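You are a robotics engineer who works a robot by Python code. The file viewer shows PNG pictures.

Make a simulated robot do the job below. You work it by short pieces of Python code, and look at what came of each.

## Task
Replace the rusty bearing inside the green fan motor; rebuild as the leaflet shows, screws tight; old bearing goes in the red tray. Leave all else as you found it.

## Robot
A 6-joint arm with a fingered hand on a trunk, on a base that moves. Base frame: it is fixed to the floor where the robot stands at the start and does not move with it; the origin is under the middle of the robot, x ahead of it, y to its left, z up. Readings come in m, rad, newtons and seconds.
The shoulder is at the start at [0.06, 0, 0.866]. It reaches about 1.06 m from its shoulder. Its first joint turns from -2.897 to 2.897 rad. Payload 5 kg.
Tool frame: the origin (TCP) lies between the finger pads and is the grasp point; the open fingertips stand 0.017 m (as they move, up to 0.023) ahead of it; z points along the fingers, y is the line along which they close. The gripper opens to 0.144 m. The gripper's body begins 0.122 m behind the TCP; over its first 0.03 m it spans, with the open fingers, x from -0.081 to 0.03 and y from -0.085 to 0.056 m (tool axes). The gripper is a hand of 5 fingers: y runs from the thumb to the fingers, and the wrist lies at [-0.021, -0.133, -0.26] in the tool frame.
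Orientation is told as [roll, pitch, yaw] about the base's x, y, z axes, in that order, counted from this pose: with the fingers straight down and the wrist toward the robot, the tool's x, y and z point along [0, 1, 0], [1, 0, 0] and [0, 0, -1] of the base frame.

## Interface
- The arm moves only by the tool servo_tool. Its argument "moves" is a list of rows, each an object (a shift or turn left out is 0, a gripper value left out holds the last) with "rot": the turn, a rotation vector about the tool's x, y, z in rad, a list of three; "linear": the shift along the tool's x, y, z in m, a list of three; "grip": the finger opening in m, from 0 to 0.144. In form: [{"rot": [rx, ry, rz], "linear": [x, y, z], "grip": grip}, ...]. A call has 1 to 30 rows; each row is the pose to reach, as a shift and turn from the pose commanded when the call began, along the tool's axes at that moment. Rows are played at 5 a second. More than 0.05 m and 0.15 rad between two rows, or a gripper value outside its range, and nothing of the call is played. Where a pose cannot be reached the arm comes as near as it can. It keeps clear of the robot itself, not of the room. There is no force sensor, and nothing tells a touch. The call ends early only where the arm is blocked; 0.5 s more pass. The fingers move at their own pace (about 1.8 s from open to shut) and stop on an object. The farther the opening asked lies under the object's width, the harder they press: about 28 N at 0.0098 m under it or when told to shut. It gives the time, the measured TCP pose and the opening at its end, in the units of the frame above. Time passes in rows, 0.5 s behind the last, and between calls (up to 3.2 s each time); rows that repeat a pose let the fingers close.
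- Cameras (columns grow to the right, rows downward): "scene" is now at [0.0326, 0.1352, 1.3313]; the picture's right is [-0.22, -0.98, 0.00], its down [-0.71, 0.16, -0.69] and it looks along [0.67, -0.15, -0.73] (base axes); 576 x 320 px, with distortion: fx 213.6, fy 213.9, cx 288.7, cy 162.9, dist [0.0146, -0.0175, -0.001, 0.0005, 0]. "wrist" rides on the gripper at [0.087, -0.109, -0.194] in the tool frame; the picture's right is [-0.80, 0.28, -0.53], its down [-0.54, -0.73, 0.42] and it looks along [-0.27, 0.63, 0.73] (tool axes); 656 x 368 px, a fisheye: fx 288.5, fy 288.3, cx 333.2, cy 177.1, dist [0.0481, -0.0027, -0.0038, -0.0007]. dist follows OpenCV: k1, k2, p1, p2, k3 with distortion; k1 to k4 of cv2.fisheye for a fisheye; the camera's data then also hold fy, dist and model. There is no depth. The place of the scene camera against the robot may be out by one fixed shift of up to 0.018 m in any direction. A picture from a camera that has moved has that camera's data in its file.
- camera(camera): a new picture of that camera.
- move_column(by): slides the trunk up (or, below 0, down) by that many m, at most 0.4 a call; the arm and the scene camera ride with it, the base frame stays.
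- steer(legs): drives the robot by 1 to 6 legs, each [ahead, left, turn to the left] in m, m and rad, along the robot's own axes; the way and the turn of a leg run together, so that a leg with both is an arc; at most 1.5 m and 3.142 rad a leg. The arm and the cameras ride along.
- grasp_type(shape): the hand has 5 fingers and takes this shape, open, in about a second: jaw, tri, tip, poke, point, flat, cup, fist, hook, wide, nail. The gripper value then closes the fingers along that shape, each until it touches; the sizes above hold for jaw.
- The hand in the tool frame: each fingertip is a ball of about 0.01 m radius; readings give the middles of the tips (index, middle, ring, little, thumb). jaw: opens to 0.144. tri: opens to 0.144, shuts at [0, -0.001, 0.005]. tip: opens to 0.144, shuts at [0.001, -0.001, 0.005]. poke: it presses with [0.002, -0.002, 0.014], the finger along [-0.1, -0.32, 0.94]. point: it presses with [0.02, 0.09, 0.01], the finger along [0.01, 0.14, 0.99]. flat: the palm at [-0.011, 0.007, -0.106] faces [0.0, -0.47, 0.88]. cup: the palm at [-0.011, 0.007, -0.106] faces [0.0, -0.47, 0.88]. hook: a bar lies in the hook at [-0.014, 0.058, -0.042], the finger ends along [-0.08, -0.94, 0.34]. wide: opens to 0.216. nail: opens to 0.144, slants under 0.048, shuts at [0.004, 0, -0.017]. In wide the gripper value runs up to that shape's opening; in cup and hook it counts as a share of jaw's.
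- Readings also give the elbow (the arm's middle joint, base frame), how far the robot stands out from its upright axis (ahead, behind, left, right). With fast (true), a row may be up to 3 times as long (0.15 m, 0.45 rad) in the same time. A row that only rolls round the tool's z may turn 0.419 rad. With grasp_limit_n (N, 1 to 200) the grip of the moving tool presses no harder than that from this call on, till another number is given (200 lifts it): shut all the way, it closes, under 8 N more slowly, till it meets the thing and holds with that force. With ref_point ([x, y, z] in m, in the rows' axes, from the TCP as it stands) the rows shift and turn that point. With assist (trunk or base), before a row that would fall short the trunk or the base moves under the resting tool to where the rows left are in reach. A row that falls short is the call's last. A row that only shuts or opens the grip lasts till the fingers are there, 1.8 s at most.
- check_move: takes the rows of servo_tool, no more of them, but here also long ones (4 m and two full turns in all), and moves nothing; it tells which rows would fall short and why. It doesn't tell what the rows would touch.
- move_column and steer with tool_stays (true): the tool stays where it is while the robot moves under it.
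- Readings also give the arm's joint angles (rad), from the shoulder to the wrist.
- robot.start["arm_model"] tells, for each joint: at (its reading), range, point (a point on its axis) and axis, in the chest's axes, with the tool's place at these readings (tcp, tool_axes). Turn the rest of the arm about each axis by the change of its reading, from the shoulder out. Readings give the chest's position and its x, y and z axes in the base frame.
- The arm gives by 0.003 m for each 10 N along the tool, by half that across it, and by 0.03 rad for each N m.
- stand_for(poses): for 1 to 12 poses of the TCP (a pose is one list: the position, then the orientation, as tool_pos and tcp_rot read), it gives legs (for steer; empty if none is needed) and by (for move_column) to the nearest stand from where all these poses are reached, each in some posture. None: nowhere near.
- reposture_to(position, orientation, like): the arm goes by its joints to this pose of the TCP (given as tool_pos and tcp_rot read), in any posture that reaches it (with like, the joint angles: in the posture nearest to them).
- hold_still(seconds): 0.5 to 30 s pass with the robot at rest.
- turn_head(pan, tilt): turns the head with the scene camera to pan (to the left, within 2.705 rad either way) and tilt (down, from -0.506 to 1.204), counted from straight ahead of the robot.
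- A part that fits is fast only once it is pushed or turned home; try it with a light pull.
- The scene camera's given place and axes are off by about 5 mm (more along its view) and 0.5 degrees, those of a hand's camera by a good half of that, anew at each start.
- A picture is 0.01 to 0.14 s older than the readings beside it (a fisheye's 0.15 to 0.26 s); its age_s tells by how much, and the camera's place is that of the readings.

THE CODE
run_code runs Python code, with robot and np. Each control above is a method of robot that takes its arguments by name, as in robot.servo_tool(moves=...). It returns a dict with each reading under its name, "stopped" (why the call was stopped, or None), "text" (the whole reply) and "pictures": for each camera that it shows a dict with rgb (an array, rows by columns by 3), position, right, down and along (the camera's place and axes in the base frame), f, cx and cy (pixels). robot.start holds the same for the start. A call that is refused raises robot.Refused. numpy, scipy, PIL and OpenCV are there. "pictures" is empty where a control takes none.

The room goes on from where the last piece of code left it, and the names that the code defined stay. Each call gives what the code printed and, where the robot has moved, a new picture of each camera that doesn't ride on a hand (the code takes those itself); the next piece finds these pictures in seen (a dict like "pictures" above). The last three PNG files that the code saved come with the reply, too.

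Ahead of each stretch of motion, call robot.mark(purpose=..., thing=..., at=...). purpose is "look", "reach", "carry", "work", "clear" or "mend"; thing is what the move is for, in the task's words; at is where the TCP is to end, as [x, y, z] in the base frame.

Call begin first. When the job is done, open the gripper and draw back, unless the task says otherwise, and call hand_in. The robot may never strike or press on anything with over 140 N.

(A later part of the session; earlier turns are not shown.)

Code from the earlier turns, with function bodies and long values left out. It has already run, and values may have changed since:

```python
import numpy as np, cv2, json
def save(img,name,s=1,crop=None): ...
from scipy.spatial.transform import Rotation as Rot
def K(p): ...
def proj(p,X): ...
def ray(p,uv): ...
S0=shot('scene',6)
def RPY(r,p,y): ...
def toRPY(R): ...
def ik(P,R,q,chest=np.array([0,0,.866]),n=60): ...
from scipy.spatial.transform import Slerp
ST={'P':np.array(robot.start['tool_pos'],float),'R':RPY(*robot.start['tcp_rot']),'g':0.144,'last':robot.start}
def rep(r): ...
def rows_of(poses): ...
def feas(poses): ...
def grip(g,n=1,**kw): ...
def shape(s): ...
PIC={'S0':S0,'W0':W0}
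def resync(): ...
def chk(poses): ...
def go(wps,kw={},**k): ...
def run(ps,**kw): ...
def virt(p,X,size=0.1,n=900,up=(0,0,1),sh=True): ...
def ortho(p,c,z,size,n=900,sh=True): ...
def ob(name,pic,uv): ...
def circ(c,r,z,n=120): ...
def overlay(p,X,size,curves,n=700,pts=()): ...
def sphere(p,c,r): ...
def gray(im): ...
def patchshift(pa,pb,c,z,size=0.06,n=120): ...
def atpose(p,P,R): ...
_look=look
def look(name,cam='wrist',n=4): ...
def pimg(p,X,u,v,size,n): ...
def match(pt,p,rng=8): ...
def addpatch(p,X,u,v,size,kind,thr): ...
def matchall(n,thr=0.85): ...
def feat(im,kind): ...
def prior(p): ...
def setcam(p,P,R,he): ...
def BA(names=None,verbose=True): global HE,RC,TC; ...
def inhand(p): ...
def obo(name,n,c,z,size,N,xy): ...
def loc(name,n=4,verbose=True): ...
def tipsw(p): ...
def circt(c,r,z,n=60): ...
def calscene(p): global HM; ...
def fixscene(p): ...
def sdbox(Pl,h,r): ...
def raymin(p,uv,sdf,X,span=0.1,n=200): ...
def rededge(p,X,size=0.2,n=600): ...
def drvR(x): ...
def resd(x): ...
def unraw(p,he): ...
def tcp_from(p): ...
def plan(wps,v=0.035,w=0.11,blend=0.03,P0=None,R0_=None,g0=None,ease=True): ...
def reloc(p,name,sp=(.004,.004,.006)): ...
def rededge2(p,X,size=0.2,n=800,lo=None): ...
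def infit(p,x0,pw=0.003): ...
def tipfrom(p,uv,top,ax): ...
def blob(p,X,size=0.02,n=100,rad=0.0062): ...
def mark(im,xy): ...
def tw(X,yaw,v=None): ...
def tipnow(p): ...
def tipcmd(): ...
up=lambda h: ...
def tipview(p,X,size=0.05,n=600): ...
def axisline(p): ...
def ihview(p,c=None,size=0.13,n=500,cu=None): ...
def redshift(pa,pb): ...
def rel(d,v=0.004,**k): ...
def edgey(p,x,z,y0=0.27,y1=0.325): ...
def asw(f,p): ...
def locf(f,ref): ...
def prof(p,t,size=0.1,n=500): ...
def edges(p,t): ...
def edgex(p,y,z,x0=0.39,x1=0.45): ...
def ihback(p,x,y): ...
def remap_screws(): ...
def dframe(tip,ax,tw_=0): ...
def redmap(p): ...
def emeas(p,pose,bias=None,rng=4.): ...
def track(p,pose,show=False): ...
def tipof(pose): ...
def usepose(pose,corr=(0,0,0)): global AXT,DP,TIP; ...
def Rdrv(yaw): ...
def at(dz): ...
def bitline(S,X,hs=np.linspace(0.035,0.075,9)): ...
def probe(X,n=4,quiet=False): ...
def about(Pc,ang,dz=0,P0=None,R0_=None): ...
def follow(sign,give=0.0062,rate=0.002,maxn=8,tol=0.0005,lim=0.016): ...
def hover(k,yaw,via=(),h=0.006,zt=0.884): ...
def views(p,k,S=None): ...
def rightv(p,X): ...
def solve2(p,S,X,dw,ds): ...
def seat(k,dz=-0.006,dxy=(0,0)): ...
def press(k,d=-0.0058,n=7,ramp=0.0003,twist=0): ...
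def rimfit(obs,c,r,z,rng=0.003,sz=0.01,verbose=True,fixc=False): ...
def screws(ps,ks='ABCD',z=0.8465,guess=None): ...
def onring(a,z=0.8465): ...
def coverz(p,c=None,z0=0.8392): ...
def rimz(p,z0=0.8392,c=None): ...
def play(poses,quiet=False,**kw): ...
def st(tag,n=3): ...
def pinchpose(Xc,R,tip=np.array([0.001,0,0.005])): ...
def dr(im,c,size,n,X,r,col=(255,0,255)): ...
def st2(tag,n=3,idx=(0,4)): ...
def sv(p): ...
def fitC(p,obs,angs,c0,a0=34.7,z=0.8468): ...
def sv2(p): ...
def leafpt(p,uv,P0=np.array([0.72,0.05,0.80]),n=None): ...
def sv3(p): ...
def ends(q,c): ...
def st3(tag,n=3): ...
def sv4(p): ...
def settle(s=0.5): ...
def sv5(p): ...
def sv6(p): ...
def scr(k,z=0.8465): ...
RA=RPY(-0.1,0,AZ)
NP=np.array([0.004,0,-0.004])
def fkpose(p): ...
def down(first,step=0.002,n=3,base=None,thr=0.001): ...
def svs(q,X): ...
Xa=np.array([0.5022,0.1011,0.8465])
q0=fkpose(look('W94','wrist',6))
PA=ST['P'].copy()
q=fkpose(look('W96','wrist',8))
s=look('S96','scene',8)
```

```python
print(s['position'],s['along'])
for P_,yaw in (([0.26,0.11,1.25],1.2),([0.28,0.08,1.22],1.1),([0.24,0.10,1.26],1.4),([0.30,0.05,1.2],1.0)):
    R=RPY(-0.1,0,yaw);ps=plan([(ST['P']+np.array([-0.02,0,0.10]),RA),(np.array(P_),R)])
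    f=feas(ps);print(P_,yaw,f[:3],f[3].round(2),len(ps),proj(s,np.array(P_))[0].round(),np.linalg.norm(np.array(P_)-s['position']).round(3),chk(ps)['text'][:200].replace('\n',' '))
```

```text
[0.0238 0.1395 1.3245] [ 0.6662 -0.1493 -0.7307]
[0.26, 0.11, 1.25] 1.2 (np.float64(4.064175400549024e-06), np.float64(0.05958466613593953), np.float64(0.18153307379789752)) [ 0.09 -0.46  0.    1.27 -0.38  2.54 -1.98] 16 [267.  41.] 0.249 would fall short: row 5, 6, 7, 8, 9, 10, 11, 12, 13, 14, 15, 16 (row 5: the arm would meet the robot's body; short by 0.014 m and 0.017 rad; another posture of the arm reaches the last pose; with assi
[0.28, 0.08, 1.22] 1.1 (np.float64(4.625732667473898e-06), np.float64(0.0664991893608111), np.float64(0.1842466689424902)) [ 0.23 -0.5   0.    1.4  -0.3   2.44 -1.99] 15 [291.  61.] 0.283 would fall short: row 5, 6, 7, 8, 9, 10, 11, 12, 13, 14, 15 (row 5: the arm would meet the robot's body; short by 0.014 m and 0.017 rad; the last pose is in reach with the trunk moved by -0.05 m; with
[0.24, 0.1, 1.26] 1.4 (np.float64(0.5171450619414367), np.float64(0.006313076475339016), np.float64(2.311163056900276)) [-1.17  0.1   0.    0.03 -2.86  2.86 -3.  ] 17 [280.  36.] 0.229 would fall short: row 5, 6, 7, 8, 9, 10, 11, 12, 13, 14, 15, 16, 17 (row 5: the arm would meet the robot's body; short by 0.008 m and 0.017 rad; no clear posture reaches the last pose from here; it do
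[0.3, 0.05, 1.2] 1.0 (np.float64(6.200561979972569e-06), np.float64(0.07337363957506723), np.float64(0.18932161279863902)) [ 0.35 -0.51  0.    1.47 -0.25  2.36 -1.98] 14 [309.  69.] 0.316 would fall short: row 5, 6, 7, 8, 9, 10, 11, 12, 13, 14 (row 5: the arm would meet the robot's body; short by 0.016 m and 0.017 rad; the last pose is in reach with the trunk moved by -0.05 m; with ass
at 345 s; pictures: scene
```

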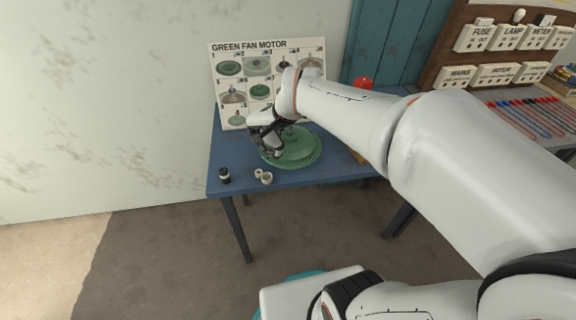

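```python
cam=s['position'];q0=np.array(ST['last']['joint angles']);res=[]
ax_t=RA.T@np.array([0,0,-1.])
for x in (0.26,0.30,0.34,0.38):
  for y in (0.0,0.1,0.2):
    for z in (1.12,1.2,1.28):
      for yaw in (0.7,1.1,1.5):
        for roll in (-0.1,0.3,0.6):
            R=RPY(roll,0,yaw);P_=np.array([x,y,z]);q=q0;ok=True
            for u in (0.33,0.66,1):
                Ru_=Slerp([0,1],Rot.from_matrix([RA,R]))(u).as_matrix();q,e,sv_=ik(ST['P']+up(0.1)*(1-u)+(P_-ST['P'])*u,Ru_,q,n=25)
                if e>1e-3 or q[1]<-0.36 or sv_<0.04: ok=False;break
            if ok:
                d=cam-P_;D=np.linalg.norm(d);dt=R.T@d/D
                res.append((round(D,3),x,y,z,yaw,roll,dt.round(2),q.round(2)))
res.sort(key=lambda r:r[0])
for r in res[:25]: print(r)
```

```text
(np.float64(0.286), 0.3, 0.2, 1.28, 1.1, 0.6, array([ 0.72, -0.63,  0.3 ]), array([-0.02, -0.09,  0.  ,  1.07, -0.26,  2.82, -1.59]))
(np.float64(0.309), 0.3, 0.2, 1.2, 1.1, 0.6, array([ 0.81, -0.58,  0.07]), array([-0.02, -0.23,  0.  ,  1.44, -0.06,  2.48, -1.5 ]))
(np.float64(0.309), 0.3, 0.2, 1.2, 1.5, 0.3, array([ 0.96, -0.26, -0.13]), array([-0.18, -0.15,  0.  ,  1.25, -0.33,  2.66, -1.98]))
(np.float64(0.318), 0.26, 0.2, 1.12, 1.5, 0.6, array([ 0.96, -0.24, -0.12]), array([-0.15, -0.22,  0.  ,  1.64, -0.24,  2.63, -1.97]))
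(np.float64(0.322), 0.34, 0.1, 1.28, 0.7, 0.6, array([ 0.68, -0.67,  0.3 ]), array([ 0.37, -0.15,  0.  ,  1.13, -0.25,  2.81, -1.58]))
(np.float64(0.325), 0.34, 0.2, 1.28, 0.7, 0.6, array([ 0.48, -0.86,  0.16]), array([ 0.04, -0.21,  0.  ,  1.18,  0.02,  2.31, -1.  ]))
(np.float64(0.325), 0.34, 0.2, 1.28, 1.1, 0.3, array([ 0.79, -0.61,  0.1 ]), array([-0.12, -0.03,  0.  ,  0.88, -0.32,  2.62, -1.53]))
(np.float64(0.345), 0.34, 0.2, 1.2, 1.1, 0.3, array([ 0.81, -0.57, -0.13]), array([-0.12, -0.22,  0.  ,  1.32, -0.11,  2.26, -1.44]))
(np.float64(0.345), 0.34, 0.2, 1.2, 1.1, 0.6, array([ 0.81, -0.57,  0.12]), array([-0.02, -0.12,  0.  ,  1.33, -0.06,  2.48, -1.51]))
(np.float64(0.345), 0.34, 0.2, 1.2, 1.5, 0.3, array([ 0.97, -0.24, -0.08]), array([-0.16, -0.04,  0.  ,  1.14, -0.36,  2.7 , -2.02]))
(np.float64(0.346), 0.3, 0.1, 1.12, 1.1, 0.6, array([ 0.96, -0.26, -0.06]), array([ 0.28, -0.28,  0.  ,  1.68, -0.31,  2.71, -2.06]))
(np.float64(0.349), 0.3, 0.2, 1.12, 1.1, 0.6, array([ 0.85, -0.51, -0.13]), array([-0.02, -0.31,  0.  ,  1.71,  0.06,  2.25, -1.5 ]))
(np.float64(0.349), 0.3, 0.2, 1.12, 1.5, 0.6, array([ 0.97, -0.23, -0.04]), array([-0.14, -0.11,  0.  ,  1.53, -0.26,  2.65, -2.  ]))
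(np.float64(0.361), 0.38, 0.1, 1.28, 0.7, 0.3, array([ 0.72, -0.68,  0.09]), array([ 0.21, -0.1 ,  0.  ,  0.95, -0.28,  2.54, -1.42]))
(np.float64(0.361), 0.38, 0.1, 1.28, 0.7, 0.6, array([ 0.66, -0.68,  0.3 ]), array([ 0.33, -0.04,  0.  ,  1.02, -0.18,  2.72, -1.47]))
(np.float64(0.364), 0.38, 0.2, 1.28, 0.7, 0.3, array([ 0.52, -0.86,  0.03]), array([-0.14, -0.11,  0.  ,  0.96, -0.24,  2.24, -0.99]))
(np.float64(0.364), 0.38, 0.2, 1.28, 0.7, 0.6, array([ 0.48, -0.86,  0.18]), array([ 0.04, -0.1 ,  0.  ,  1.08,  0.03,  2.3 , -0.99]))
(np.float64(0.379), 0.34, 0.1, 1.12, 1.1, 0.6, array([ 0.96, -0.29,  0.  ]), array([ 0.25, -0.17,  0.  ,  1.59, -0.24,  2.63, -1.98]))
(np.float64(0.379), 0.34, 0.1, 1.12, 1.5, 0.3, array([ 0.96,  0.05, -0.27]), array([ 0.11, -0.16,  0.  ,  1.48, -0.47,  2.74, -2.43]))
(np.float64(0.379), 0.38, 0.1, 1.2, 0.7, 0.6, array([ 0.75, -0.65,  0.12]), array([ 0.33, -0.19,  0.  ,  1.4 , -0.01,  2.41, -1.42]))
(np.float64(0.379), 0.38, 0.1, 1.2, 1.1, 0.3, array([ 0.94, -0.33, -0.05]), array([ 0.18, -0.1 ,  0.  ,  1.2 , -0.29,  2.6 , -1.9 ]))
(np.float64(0.381), 0.34, 0.2, 1.12, 1.1, 0.6, array([ 0.85, -0.52, -0.07]), array([-0.02, -0.2 ,  0.  ,  1.62,  0.06,  2.24, -1.51]))
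(np.float64(0.381), 0.34, 0.2, 1.12, 1.5, 0.3, array([ 0.94, -0.22, -0.27]), array([-0.16, -0.15,  0.  ,  1.47, -0.15,  2.35, -1.91]))
(np.float64(0.381), 0.34, 0.2, 1.12, 1.5, 0.6, array([ 0.98, -0.22,  0.02]), array([-0.13, -0.  ,  0.  ,  1.41, -0.29,  2.69, -2.04]))
(np.float64(0.382), 0.38, 0.2, 1.2, 0.7, 0.6, array([ 0.58, -0.81,  0.  ]), array([ 0.04, -0.24,  0.  ,  1.44,  0.14,  2.06, -1.02]))
at 345 s; pictures: none, as the robot has not moved
```

```python
Pl=np.array([0.30,0.2,1.2]);Rl=RPY(0.4,0,1.3)
robot.mark(purpose='look',thing='near-left cover screw in the pinch',at=list(Pl))
go([(ST['P']+np.array([-0.01,0.005,0.07]),RA),(Pl,Rl)],v=0.04,w=0.12);settle()
s=look('S97','scene',16)
Pt=np.array(ST['last']['tool_pos']);Rt=RPY(*ST['last']['tcp_rot']);Xn=Pt+Rt@NP
print(s['position'],Rt.T@(s['position']-Xn))
save(s['rgb'],'a.png',2)
save(virt(s,Xn,0.08,900,up=-Rt[:,2])[0],'b.png')
```

```text
t 347.5 pos [0.2988, 0.2002, 1.2014] rot [0.397, 0.004, 1.3] w 0.0015 | err mm [-1.2  0.2  1.4] mrad [-5. -2.  0.] stopped None
[0.0328 0.1361 1.3312] [ 0.2669 -0.1327 -0.0227]
at 348 s; pictures: scene, a.png, b.png
```

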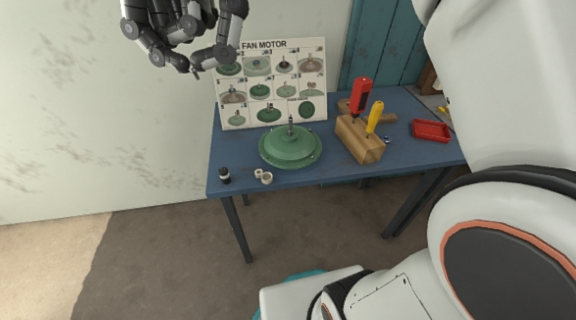

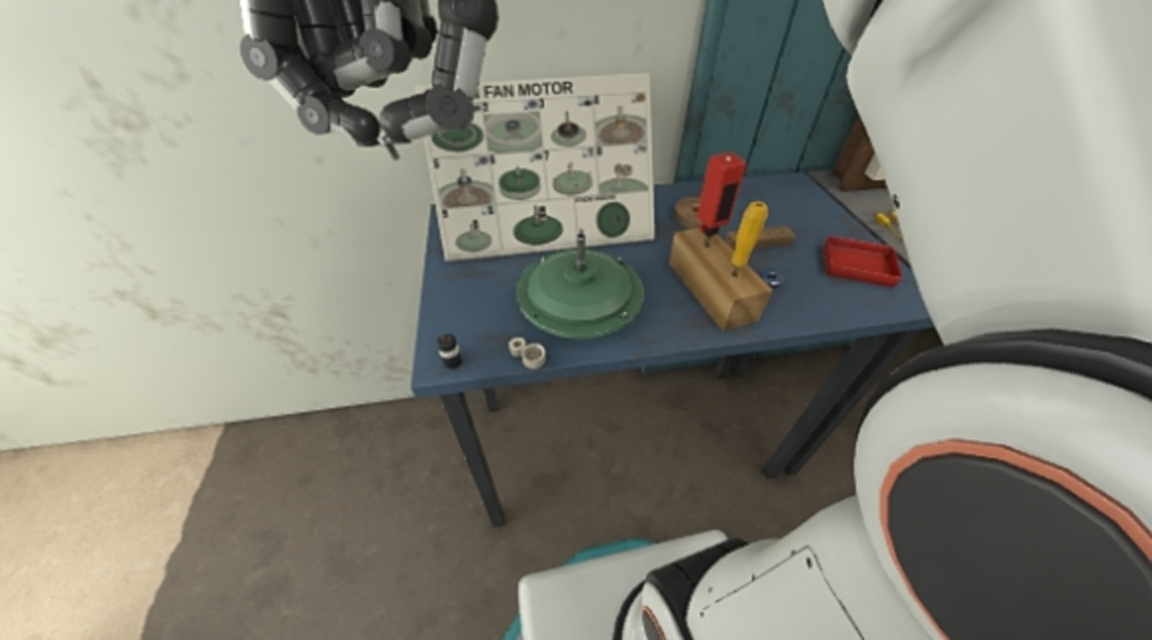

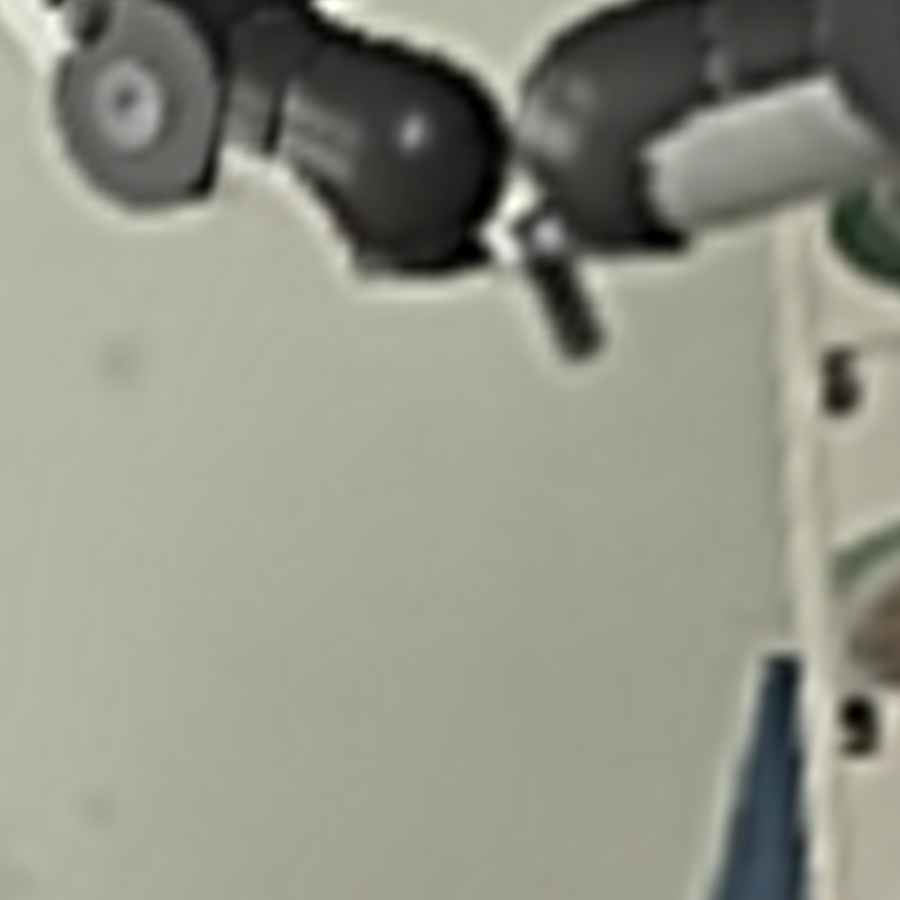

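```python
s1=s;pose1=(Pt,Rt,np.array(ST['last']['fingertips']))
Rl2=RPY(0.55,0,0.5)
go([(np.array([0.335,0.19,1.22]),Rl2)],v=0.03,w=0.12);settle()
s=look('S98','scene',16)
Pt=np.array(ST['last']['tool_pos']);Rt=RPY(*ST['last']['tcp_rot']);Xn=Pt+Rt@NP
s2=s;pose2=(Pt,Rt,np.array(ST['last']['fingertips']))
print(s['position'],Rt.T@(s['position']-Xn),pose2[2][[0,4]])
save(virt(s,Xn,0.08,900,up=-Rt[:,2])[0],'b.png')
q=fkpose(look('W98','wrist',10))
save(virt(q,q['pose'][0]+q['pose'][1]@NP,0.05,900,up=-Rt[:,2])[0],'a.png')
```

```text
t 350.0 pos [0.3349, 0.1895, 1.2221] rot [0.548, 0.002, 0.501] w 0.0015 | err mm [-0.1 -0.5  2.1] mrad [-3.  1.  1.] stopped None
[0.0325 0.1359 1.3312] [ 0.1371 -0.2907 -0.038 ] [[ 0.0049  0.01   -0.0158]
 [ 0.003  -0.0129 -0.0185]]
at 351 s; pictures: scene, b.png, a.png
```

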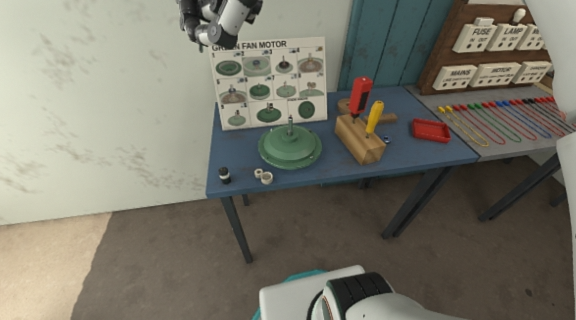

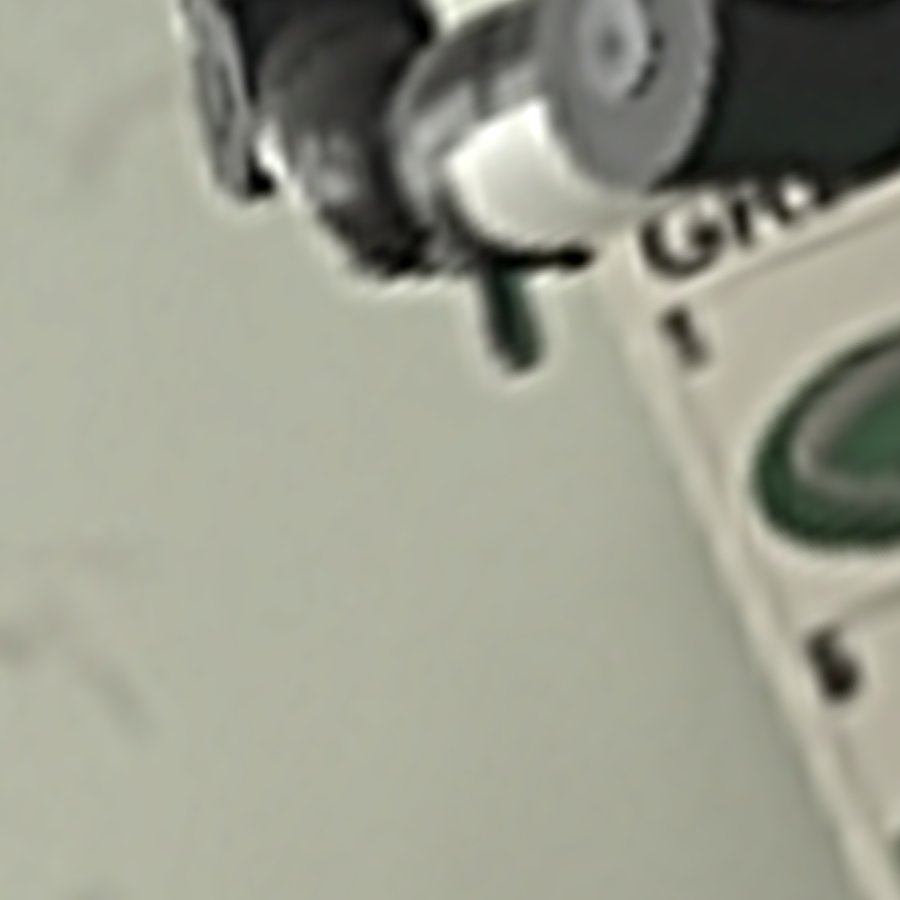

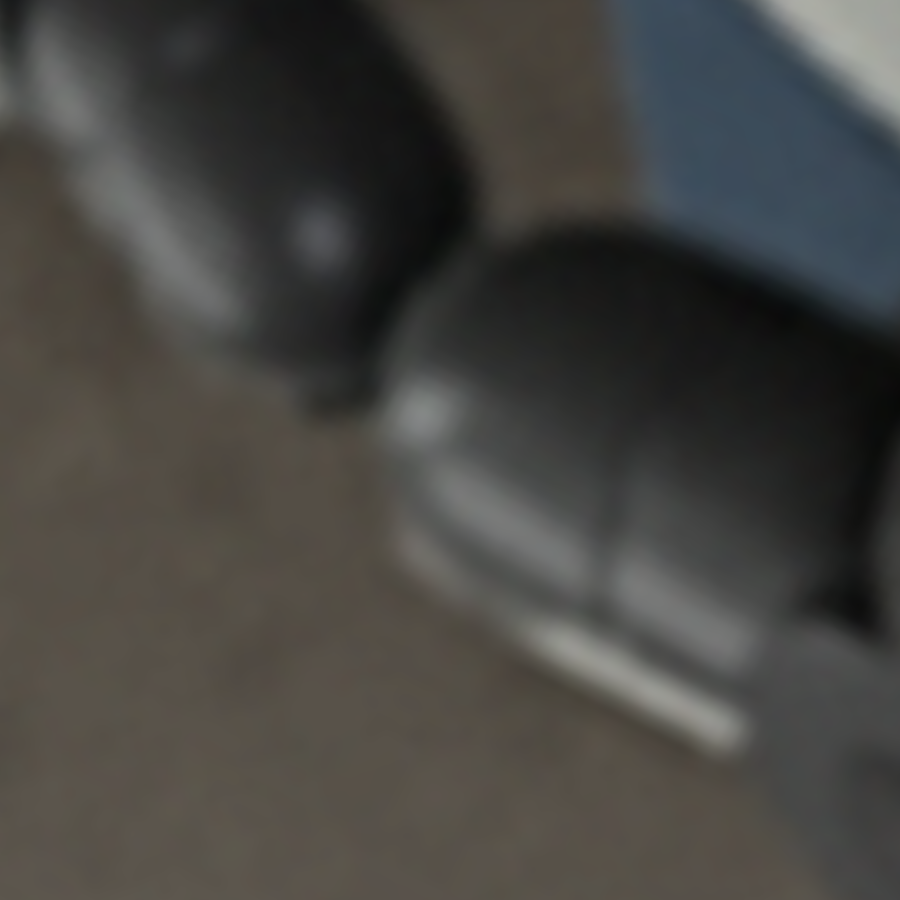

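```python
import inspect
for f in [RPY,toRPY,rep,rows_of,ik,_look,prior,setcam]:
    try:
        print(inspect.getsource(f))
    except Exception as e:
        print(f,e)
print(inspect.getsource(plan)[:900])
r=ST['last'];print({k:v for k,v in r.items() if k not in('pictures','text')})
print(list(PIC.keys())[-30:])
s=look('sA3','scene');fixscene(s);save(s['rgb'],'s.png',2)
```

```text
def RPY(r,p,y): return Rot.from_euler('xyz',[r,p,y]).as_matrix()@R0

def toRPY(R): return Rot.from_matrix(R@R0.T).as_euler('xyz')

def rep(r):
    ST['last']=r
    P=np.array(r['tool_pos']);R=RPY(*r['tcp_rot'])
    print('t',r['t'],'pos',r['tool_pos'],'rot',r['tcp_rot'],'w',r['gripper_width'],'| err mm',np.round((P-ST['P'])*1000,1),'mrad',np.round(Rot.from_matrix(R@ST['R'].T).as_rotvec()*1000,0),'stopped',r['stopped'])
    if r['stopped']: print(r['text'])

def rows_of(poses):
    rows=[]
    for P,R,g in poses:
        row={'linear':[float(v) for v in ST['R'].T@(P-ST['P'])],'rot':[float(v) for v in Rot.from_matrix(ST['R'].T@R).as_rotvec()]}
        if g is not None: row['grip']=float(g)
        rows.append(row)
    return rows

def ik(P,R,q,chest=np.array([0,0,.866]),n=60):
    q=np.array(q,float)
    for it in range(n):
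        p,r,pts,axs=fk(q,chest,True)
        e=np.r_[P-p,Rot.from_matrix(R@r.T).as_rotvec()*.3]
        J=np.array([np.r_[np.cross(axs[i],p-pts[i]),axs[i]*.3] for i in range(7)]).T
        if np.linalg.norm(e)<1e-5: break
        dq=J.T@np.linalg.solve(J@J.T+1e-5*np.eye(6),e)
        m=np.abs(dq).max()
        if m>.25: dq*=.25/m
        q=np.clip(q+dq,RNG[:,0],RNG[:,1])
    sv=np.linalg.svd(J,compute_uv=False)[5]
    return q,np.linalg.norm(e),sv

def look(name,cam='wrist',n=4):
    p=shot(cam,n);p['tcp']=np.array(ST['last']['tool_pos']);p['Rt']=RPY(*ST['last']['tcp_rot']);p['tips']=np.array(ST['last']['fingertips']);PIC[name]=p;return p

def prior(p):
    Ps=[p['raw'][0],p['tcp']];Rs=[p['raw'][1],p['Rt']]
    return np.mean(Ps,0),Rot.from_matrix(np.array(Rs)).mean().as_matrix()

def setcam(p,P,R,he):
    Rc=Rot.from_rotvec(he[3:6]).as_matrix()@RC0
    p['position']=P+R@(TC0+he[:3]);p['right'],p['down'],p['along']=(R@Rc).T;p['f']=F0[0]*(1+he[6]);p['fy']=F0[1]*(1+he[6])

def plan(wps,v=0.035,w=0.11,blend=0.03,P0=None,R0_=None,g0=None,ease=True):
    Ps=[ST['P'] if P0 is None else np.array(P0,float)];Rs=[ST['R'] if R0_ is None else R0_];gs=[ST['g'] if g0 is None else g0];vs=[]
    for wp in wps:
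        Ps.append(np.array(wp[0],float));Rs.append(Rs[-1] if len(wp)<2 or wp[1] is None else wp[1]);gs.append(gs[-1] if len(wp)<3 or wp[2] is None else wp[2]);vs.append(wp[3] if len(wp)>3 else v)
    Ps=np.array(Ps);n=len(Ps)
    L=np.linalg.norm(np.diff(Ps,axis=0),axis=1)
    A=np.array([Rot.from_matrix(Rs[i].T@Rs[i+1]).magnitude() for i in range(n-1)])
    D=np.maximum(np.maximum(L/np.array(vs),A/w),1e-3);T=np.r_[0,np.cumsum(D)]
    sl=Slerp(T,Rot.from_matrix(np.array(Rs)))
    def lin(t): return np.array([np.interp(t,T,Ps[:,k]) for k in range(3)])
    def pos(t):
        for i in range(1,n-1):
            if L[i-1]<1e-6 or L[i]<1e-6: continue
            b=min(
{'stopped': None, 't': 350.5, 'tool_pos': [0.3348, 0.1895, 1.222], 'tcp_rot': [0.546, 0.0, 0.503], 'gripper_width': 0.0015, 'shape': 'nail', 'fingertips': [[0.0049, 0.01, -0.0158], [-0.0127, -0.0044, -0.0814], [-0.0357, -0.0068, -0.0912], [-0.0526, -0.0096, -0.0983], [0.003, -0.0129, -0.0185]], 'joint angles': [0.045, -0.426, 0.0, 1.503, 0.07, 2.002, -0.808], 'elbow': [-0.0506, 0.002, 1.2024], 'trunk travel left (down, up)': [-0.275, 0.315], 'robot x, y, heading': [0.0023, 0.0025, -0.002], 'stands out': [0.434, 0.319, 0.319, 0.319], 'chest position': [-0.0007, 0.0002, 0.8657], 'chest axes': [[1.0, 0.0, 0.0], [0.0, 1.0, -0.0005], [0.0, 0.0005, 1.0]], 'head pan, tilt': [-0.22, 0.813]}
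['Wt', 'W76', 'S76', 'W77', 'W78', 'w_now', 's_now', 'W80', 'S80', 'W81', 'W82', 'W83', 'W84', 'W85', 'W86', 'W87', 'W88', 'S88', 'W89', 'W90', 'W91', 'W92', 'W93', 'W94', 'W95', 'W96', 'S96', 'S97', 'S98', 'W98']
at 351 s; pictures: s.png
```

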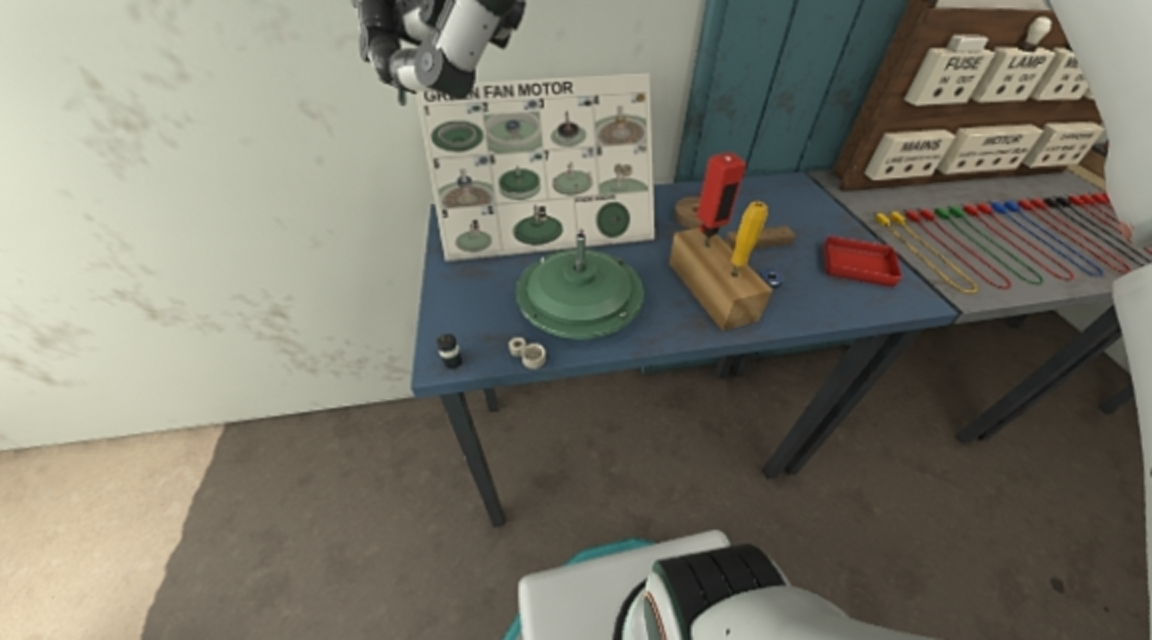

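```python
print(pose1,pose2)
def show(sp,pose,size=0.06,n=700):
    P,Rt=pose[:2]
    Xn=P+Rt@np.array([0.004,0,-0.012])
    im,back,fwd=virt(sp,Xn,size,n,up=-Rt[:,2])
    return im,back,fwd
a=show(s1,pose1)[0];b=show(s2,pose2)[0]
save(np.hstack([a,b]),'a.png')
print(s1['position'],s2['position'],s1.get('rawc'))
```

```text
(array([0.2988, 0.2003, 1.2014]), array([[-0.8886,  0.2656, -0.3739],
       [ 0.2452,  0.9641,  0.102 ],
       [ 0.3876, -0.001 , -0.9218]]), array([[ 0.0049,  0.01  , -0.0158],
       [-0.0127, -0.0044, -0.0814],
       [-0.0357, -0.0068, -0.0912],
       [-0.0526, -0.0096, -0.0983],
       [ 0.003 , -0.0129, -0.0185]])) (array([0.3348, 0.1895, 1.222 ]), array([[-0.412 ,  0.8761, -0.2503],
       [ 0.7488,  0.4821,  0.455 ],
       [ 0.5193,  0.    , -0.8546]]), array([[ 0.0049,  0.01  , -0.0158],
       [-0.0127, -0.0044, -0.0814],
       [-0.0357, -0.0068, -0.0912],
       [-0.0526, -0.0096, -0.0983],
       [ 0.003 , -0.0129, -0.0185]]))
[0.0328 0.1361 1.3312] [0.0325 0.1359 1.3312] None
at 351 s; pictures: a.png
```

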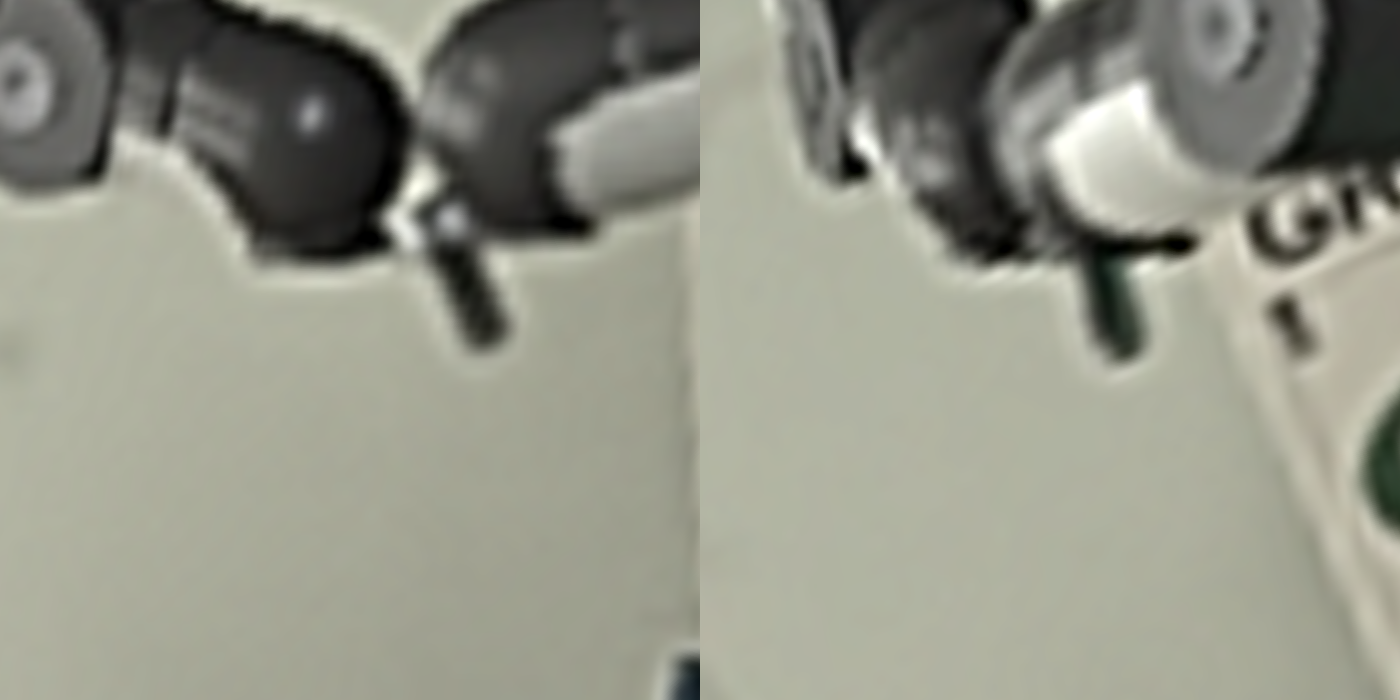

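```python
import copy
print(S0['position'])
S1=fixscene(dict(s1));S2=fixscene(dict(s2))
def show2(sp,pose,size=0.06,n=700,extra=()):
    P,Rt,tp=pose
    Xn=P+Rt@np.array([0.004,0,-0.012])
    im,back,fwd=virt(sp,Xn,size,n,up=-Rt[:,2]);im=np.ascontiguousarray(im)
    for t,rr in zip(tp[[0,4]],(0.009,0.0105)):
        q=fwd(P+Rt@t)[0];cv2.circle(im,(int(q[0]),int(q[1])),int(rr/size*n),(255,0,255),1);cv2.drawMarker(im,(int(q[0]),int(q[1])),(255,0,255),0,10)
    for t in extra:
        q=fwd(P+Rt@np.array(t))[0];cv2.drawMarker(im,(int(q[0]),int(q[1])),(0,255,255),0,10)
    return im,back,fwd
a=show2(S1,pose1)[0];b=show2(S2,pose2)[0]
save(np.hstack([a,b]),'a.png')
```

```text
[0.0238 0.1395 1.3245]
at 351 s; pictures: a.png
```

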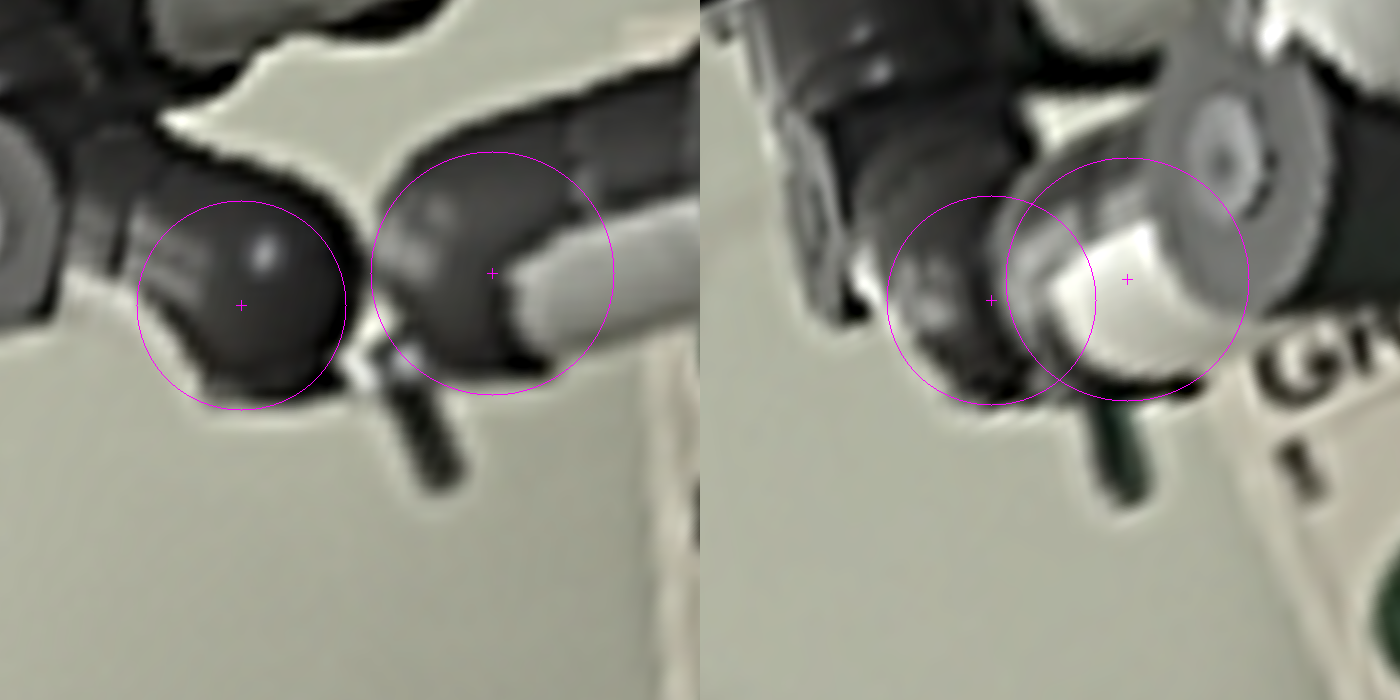

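```python
def toolray(sp,pose,px,size=0.06,n=700):
    P,Rt,tp=pose;im,back,fwd=show2(sp,pose,size,n)
    d=ray(sp,back(*px))[0];return Rt.T@(sp['position']-P),Rt.T@d
def inter(rs):
    A=np.zeros((3,3));b=np.zeros(3)
    for o,d in rs:
        M=np.eye(3)-np.outer(d,d);A+=M;b+=M@o
    X=np.linalg.solve(A,b);return X,[np.linalg.norm(np.cross(X-o,d)) for o,d in rs]
for o1,o2 in [((0,0),(0,0)),((5,-15),(-12,-15)),((5,-15),(0,-15))]:
    tip=inter([toolray(S1,pose1,(445-o1[0],487-o1[1])),toolray(S2,pose2,(427-o2[0],503-o2[1]))])
    mid=inter([toolray(S1,pose1,(412-o1[0],410-o1[1])),toolray(S2,pose2,(411-o2[0],423-o2[1]))])
    print(np.round(tip[0]*1000,1),np.round(tip[1],4),np.round(mid[0]*1000,1),np.round((tip[0]-mid[0])/np.linalg.norm(tip[0]-mid[0]),2))
# earlier wrist pictures that see the rack
c=[]
for k,p in PIC.items():
    if p.get('model')=='fisheye':
        X=np.array([0.649,-0.378,0.823]);uv=proj(p,X)[0];d=np.linalg.norm(X-p['position'])
        if 10<uv[0]<646 and 10<uv[1]<358: c.append((round(d,3),k,np.round(uv),'pose' in p))
print(sorted(c,key=lambda t:t[0])[:20])
```

```text
[ 0.2 -7.3  0.3] [0.0005 0.0005] [ 0.2 -4.2 -6.3] [ 0.   -0.43  0.9 ]
[-1.5 -6.1  1.7] [0.0005 0.0005] [-1.6 -2.9 -4.9] [ 0.   -0.43  0.9 ]
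[-0.1 -6.7  1.6] [0.0005 0.0005] [-0.1 -3.6 -5. ] [ 0.   -0.43  0.9 ]
[(np.float64(0.463), 'W70', array([330., 297.]), True), (np.float64(0.464), 'W69', array([329., 297.]), True), (np.float64(0.469), 'W16', array([322., 280.]), True), (np.float64(0.472), 'W15', array([320., 279.]), True), (np.float64(0.512), 'W68', array([298., 294.]), True), (np.float64(0.514), 'W78', array([530., 276.]), True), (np.float64(0.515), 'W77', array([530., 276.]), True), (np.float64(0.519), 'W88', array([494., 302.]), True), (np.float64(0.528), 'W17', array([287., 279.]), True), (np.float64(0.531), 'W87', array([479., 306.]), True), (np.float64(0.532), 'W14', array([286., 267.]), True), (np.float64(0.544), 'W71', array([489., 286.]), True), (np.float64(0.544), 'W72', array([488., 287.]), True), (np.float64(0.545), 'W74', array([488., 287.]), True), (np.float64(0.545), 'W75', array([488., 288.]), True), (np.float64(0.545), 'W84', array([226., 281.]), True), (np.float64(0.545), 'W85', array([228., 283.]), True), (np.float64(0.546), 'w_now', array([488., 283.]), False), (np.float64(0.547), 'W86', array([229., 283.]), True), (np.float64(0.55), 'W73', array([483., 288.]), True)]
at 351 s; pictures: none, as the robot has not moved
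```

```python
X=np.array([0.649,-0.378,0.823])
ims=[virt(PIC[k],X,0.3,600)[0] for k in ['W70','W15','W84']]
s=look('sA3','scene',8);fixscene(s)
ims.append(virt(s,X,0.3,600)[0])
save(np.vstack([np.hstack(ims[:2]),np.hstack(ims[2:])]),'a.png')
```

```text
at 351 s; pictures: a.png
```

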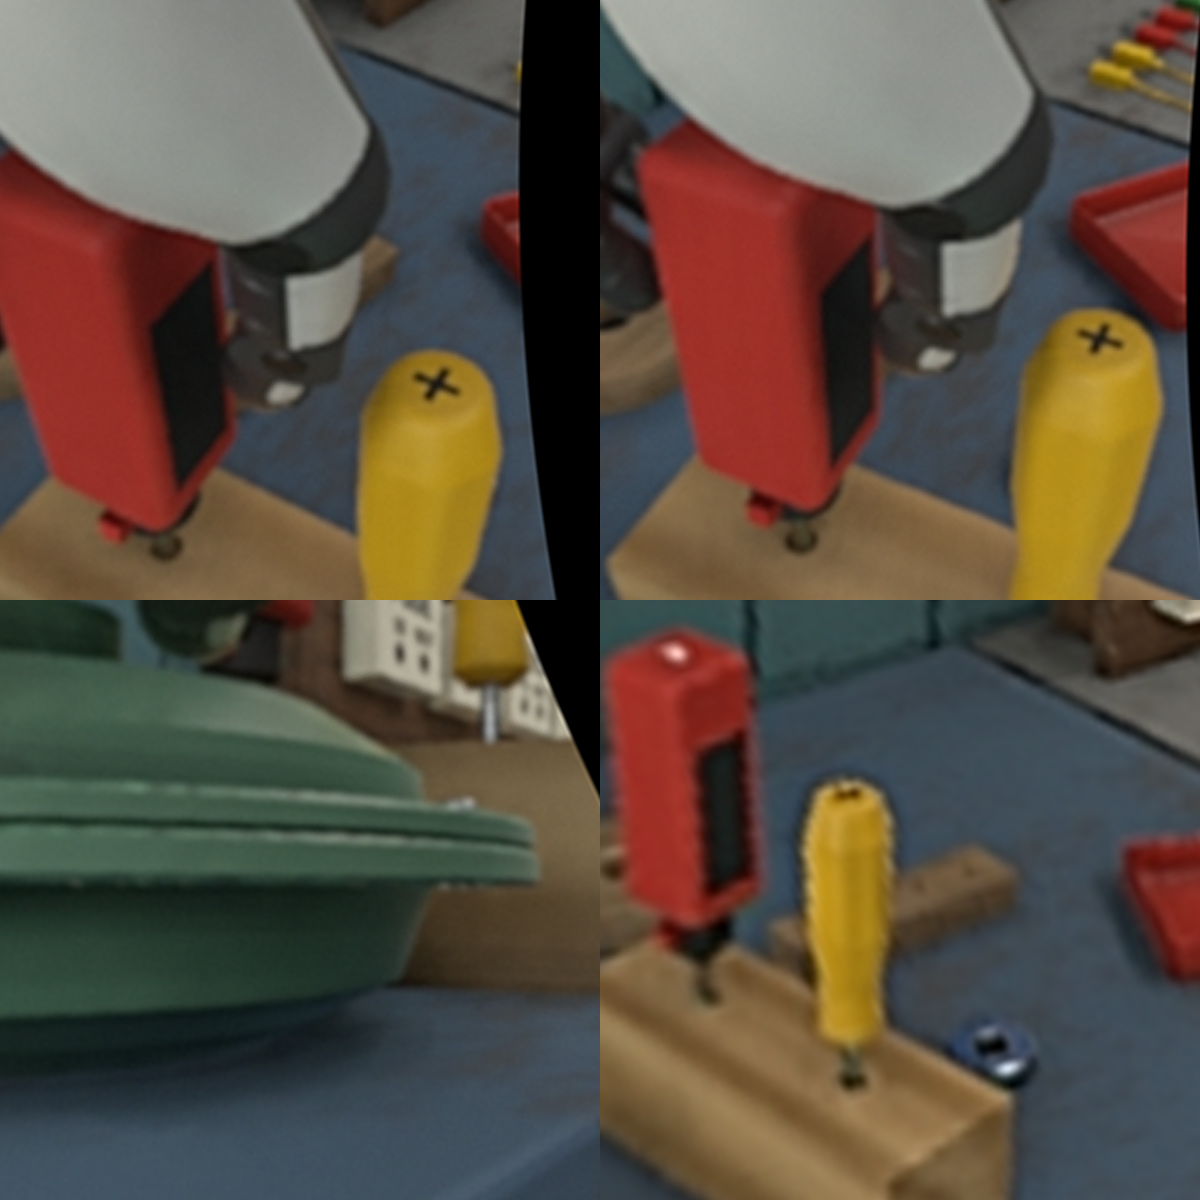

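```python
TS=np.array([-0.0002,-0.0068,0.0012]);US=np.array([0,-0.43,0.903])
Rk=RPY(0,-0.40,0.30)
Ph=np.array([0.649,-0.427,0.875])-Rk@TS
wps=[((0.50,-0.12,1.16),RPY(0.25,-0.2,0.4)),((0.60,-0.38,1.07),RPY(0.05,-0.38,0.3)),(Ph+up(0.05),Rk),(Ph,Rk,None,0.02)]
ps=plan(wps,v=0.04,blend=0.08);print(len(ps),feas(ps))
print(chk([ps[int(round(i))] for i in np.linspace(0,len(ps)-1,min(30,len(ps)))])['text'])
```

```text
25 (np.float64(9.144719237613639e-06), np.float64(0.0832455598074877), np.float64(0.12577901271855985), array([ 0.9229,  0.6113,  0.    ,  1.217 ,  0.7228,  1.352 , -2.0129]))
every row is in reach
fingertips at the last pose, as now bent (base frame): [[0.656, -0.42, 0.899], [0.625, -0.448, 0.953], [0.625, -0.473, 0.961], [0.626, -0.489, 0.967], [0.636, -0.429, 0.892]]
at 351 s; pictures: scene
```

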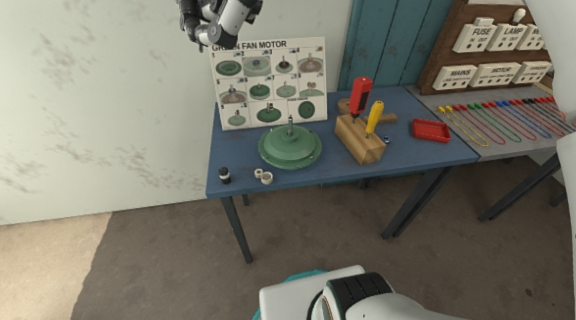

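```python
robot.mark(purpose='carry',thing='screw (to the screw rack)',at=[float(v) for v in Ph-up(0.055)])
r=run(ps);settle()
p=fkpose(look('R1'));save(p['rgb'],'w.png',2)
im,_=ortho(p,(0.649,-0.385),0.823,0.2,900);save(im,'a.png')
```

```text
t 356.6 pos [0.6537, -0.4258, 0.8824] rot [0.001, -0.398, 0.305] w 0.0017 | err mm [-0.8 -0.7  3.6] mrad [0. 2. 5.] stopped None
at 357 s; pictures: scene, w.png, a.png
```

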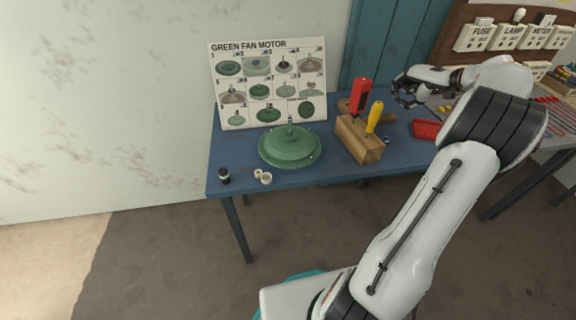

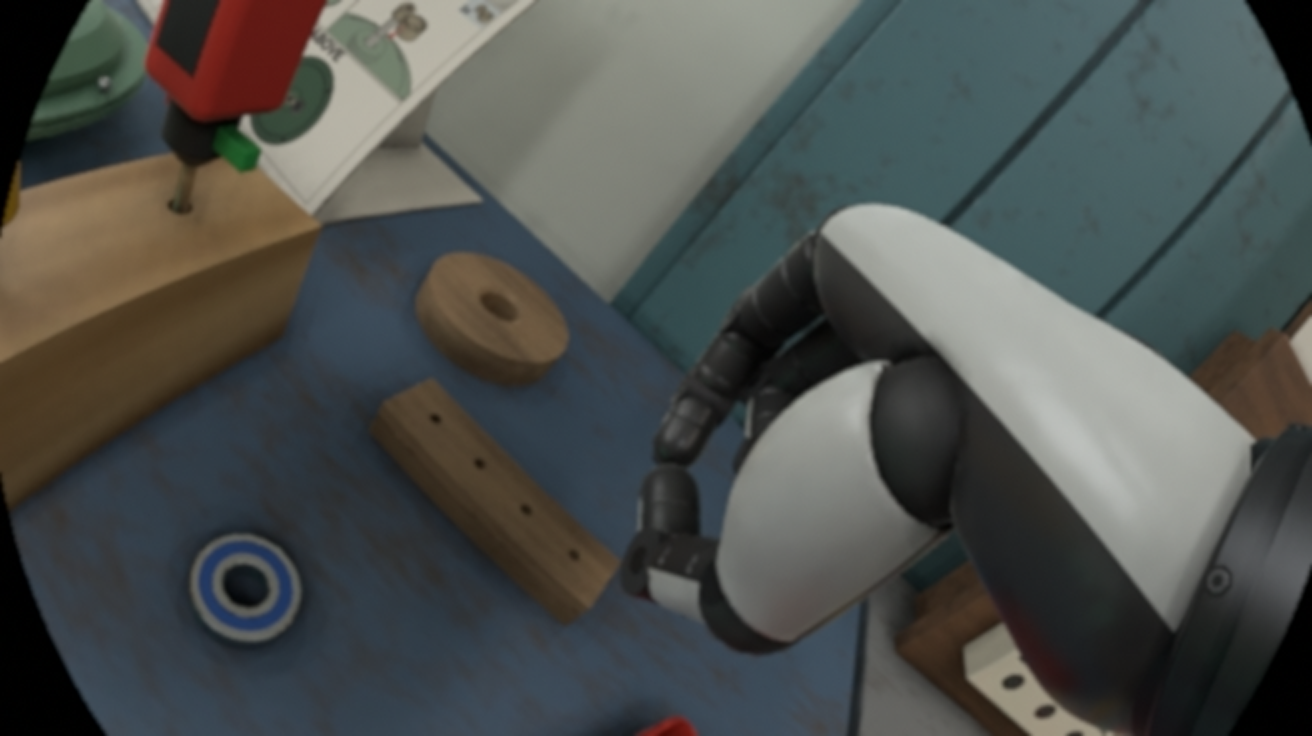

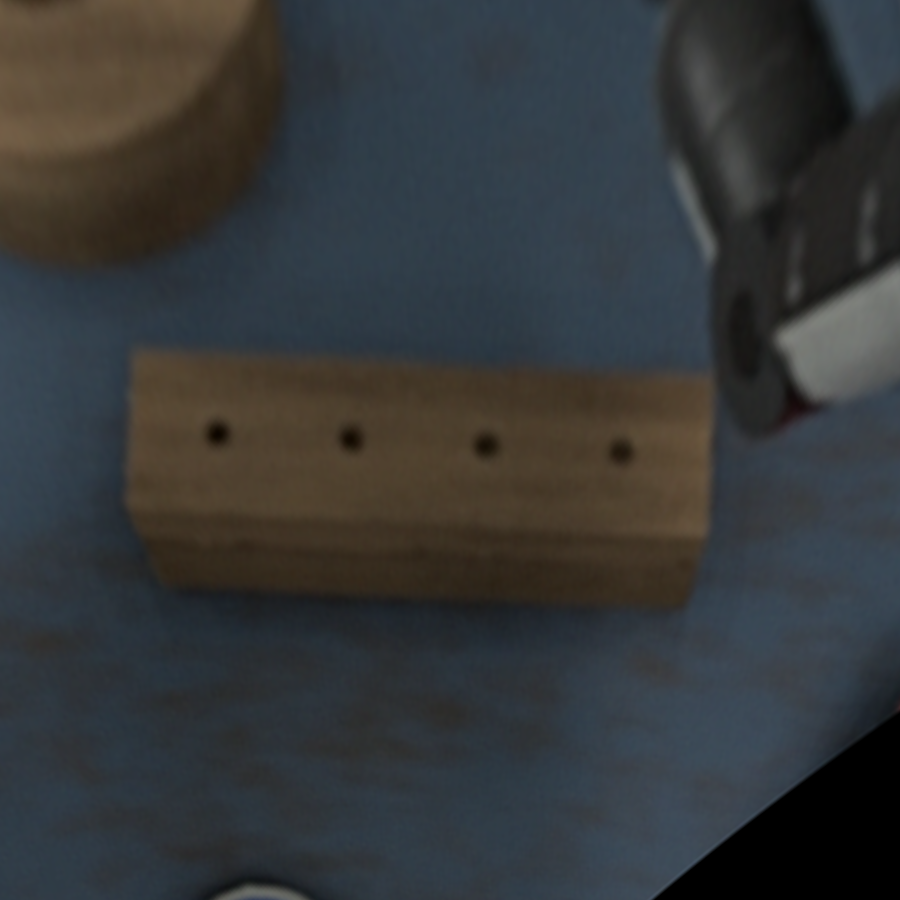

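```python
def darkc(p,X,z,size=0.016,n=160):
    im,b=ortho(p,X[:2],z,size,n,sh=False);g=im.astype(float).mean(2)
    bg=np.median(g);w=np.clip(bg*0.88-g,0,None)
    yy,xx=np.mgrid[:n,:n];c=np.array([n/2,n/2])
    for i in range(4):
        m=np.hypot(xx-c[0],yy-c[1])<0.0045/size*n;ww=w*m;c=np.array([(ww*xx).sum(),(ww*yy).sum()])/ww.sum()
    return b(*c)
p=PIC['R1'];im,b=ortho(p,(0.649,-0.385),0.823,0.2,900)
H1=np.array([darkc(p,b(*q),0.823) for q in [(217,433),(351,439),(486,445),(621,452)]]);print(H1,np.linalg.norm(np.diff(H1,axis=0),axis=1))
UV1=proj(p,H1)
# front face edges
for q in [(130,508),(163,582),(708,533),(686,604)]: print(b(*q))
print(p['position'],p['pose'][0])
def tipw(p=None):
    r=ST['last'];return np.array(r['tool_pos'])+RPY(*r['tcp_rot'])@TS
print(tipw())
d=np.r_[H1[3,:2],0.838]-tipw()
r=go([(ST['P']+d,)],v=0.012);settle()
p=fkpose(look('R2'));save(p['rgb'],'w.png',2)
im,_=ortho(p,(0.649,-0.385),0.823,0.2,900);save(im,'a.png');print(tipw())
```

```text
[[ 0.6525 -0.3335  0.823 ]
 [ 0.6515 -0.3631  0.823 ]
 [ 0.65   -0.3931  0.823 ]
 [ 0.6484 -0.4229  0.823 ]] [0.0297 0.0301 0.0298]
[ 0.636 -0.314  0.823]
[ 0.6196 -0.3213  0.823 ]
[ 0.6304 -0.4424  0.823 ]
[ 0.6147 -0.4376  0.823 ]
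[ 0.4634 -0.3949  1.0175] [ 0.654  -0.4268  0.8809]
[ 0.6482 -0.4277  0.8785]
t 358.3 pos [0.6544, -0.4207, 0.8395] rot [0.001, -0.396, 0.306] w 0.0017 | err mm [-0.3 -0.4  1.2] mrad [-0.  4.  6.] stopped None
[ 0.6487 -0.4226  0.8362]
at 359 s; pictures: scene, w.png, a.png
```

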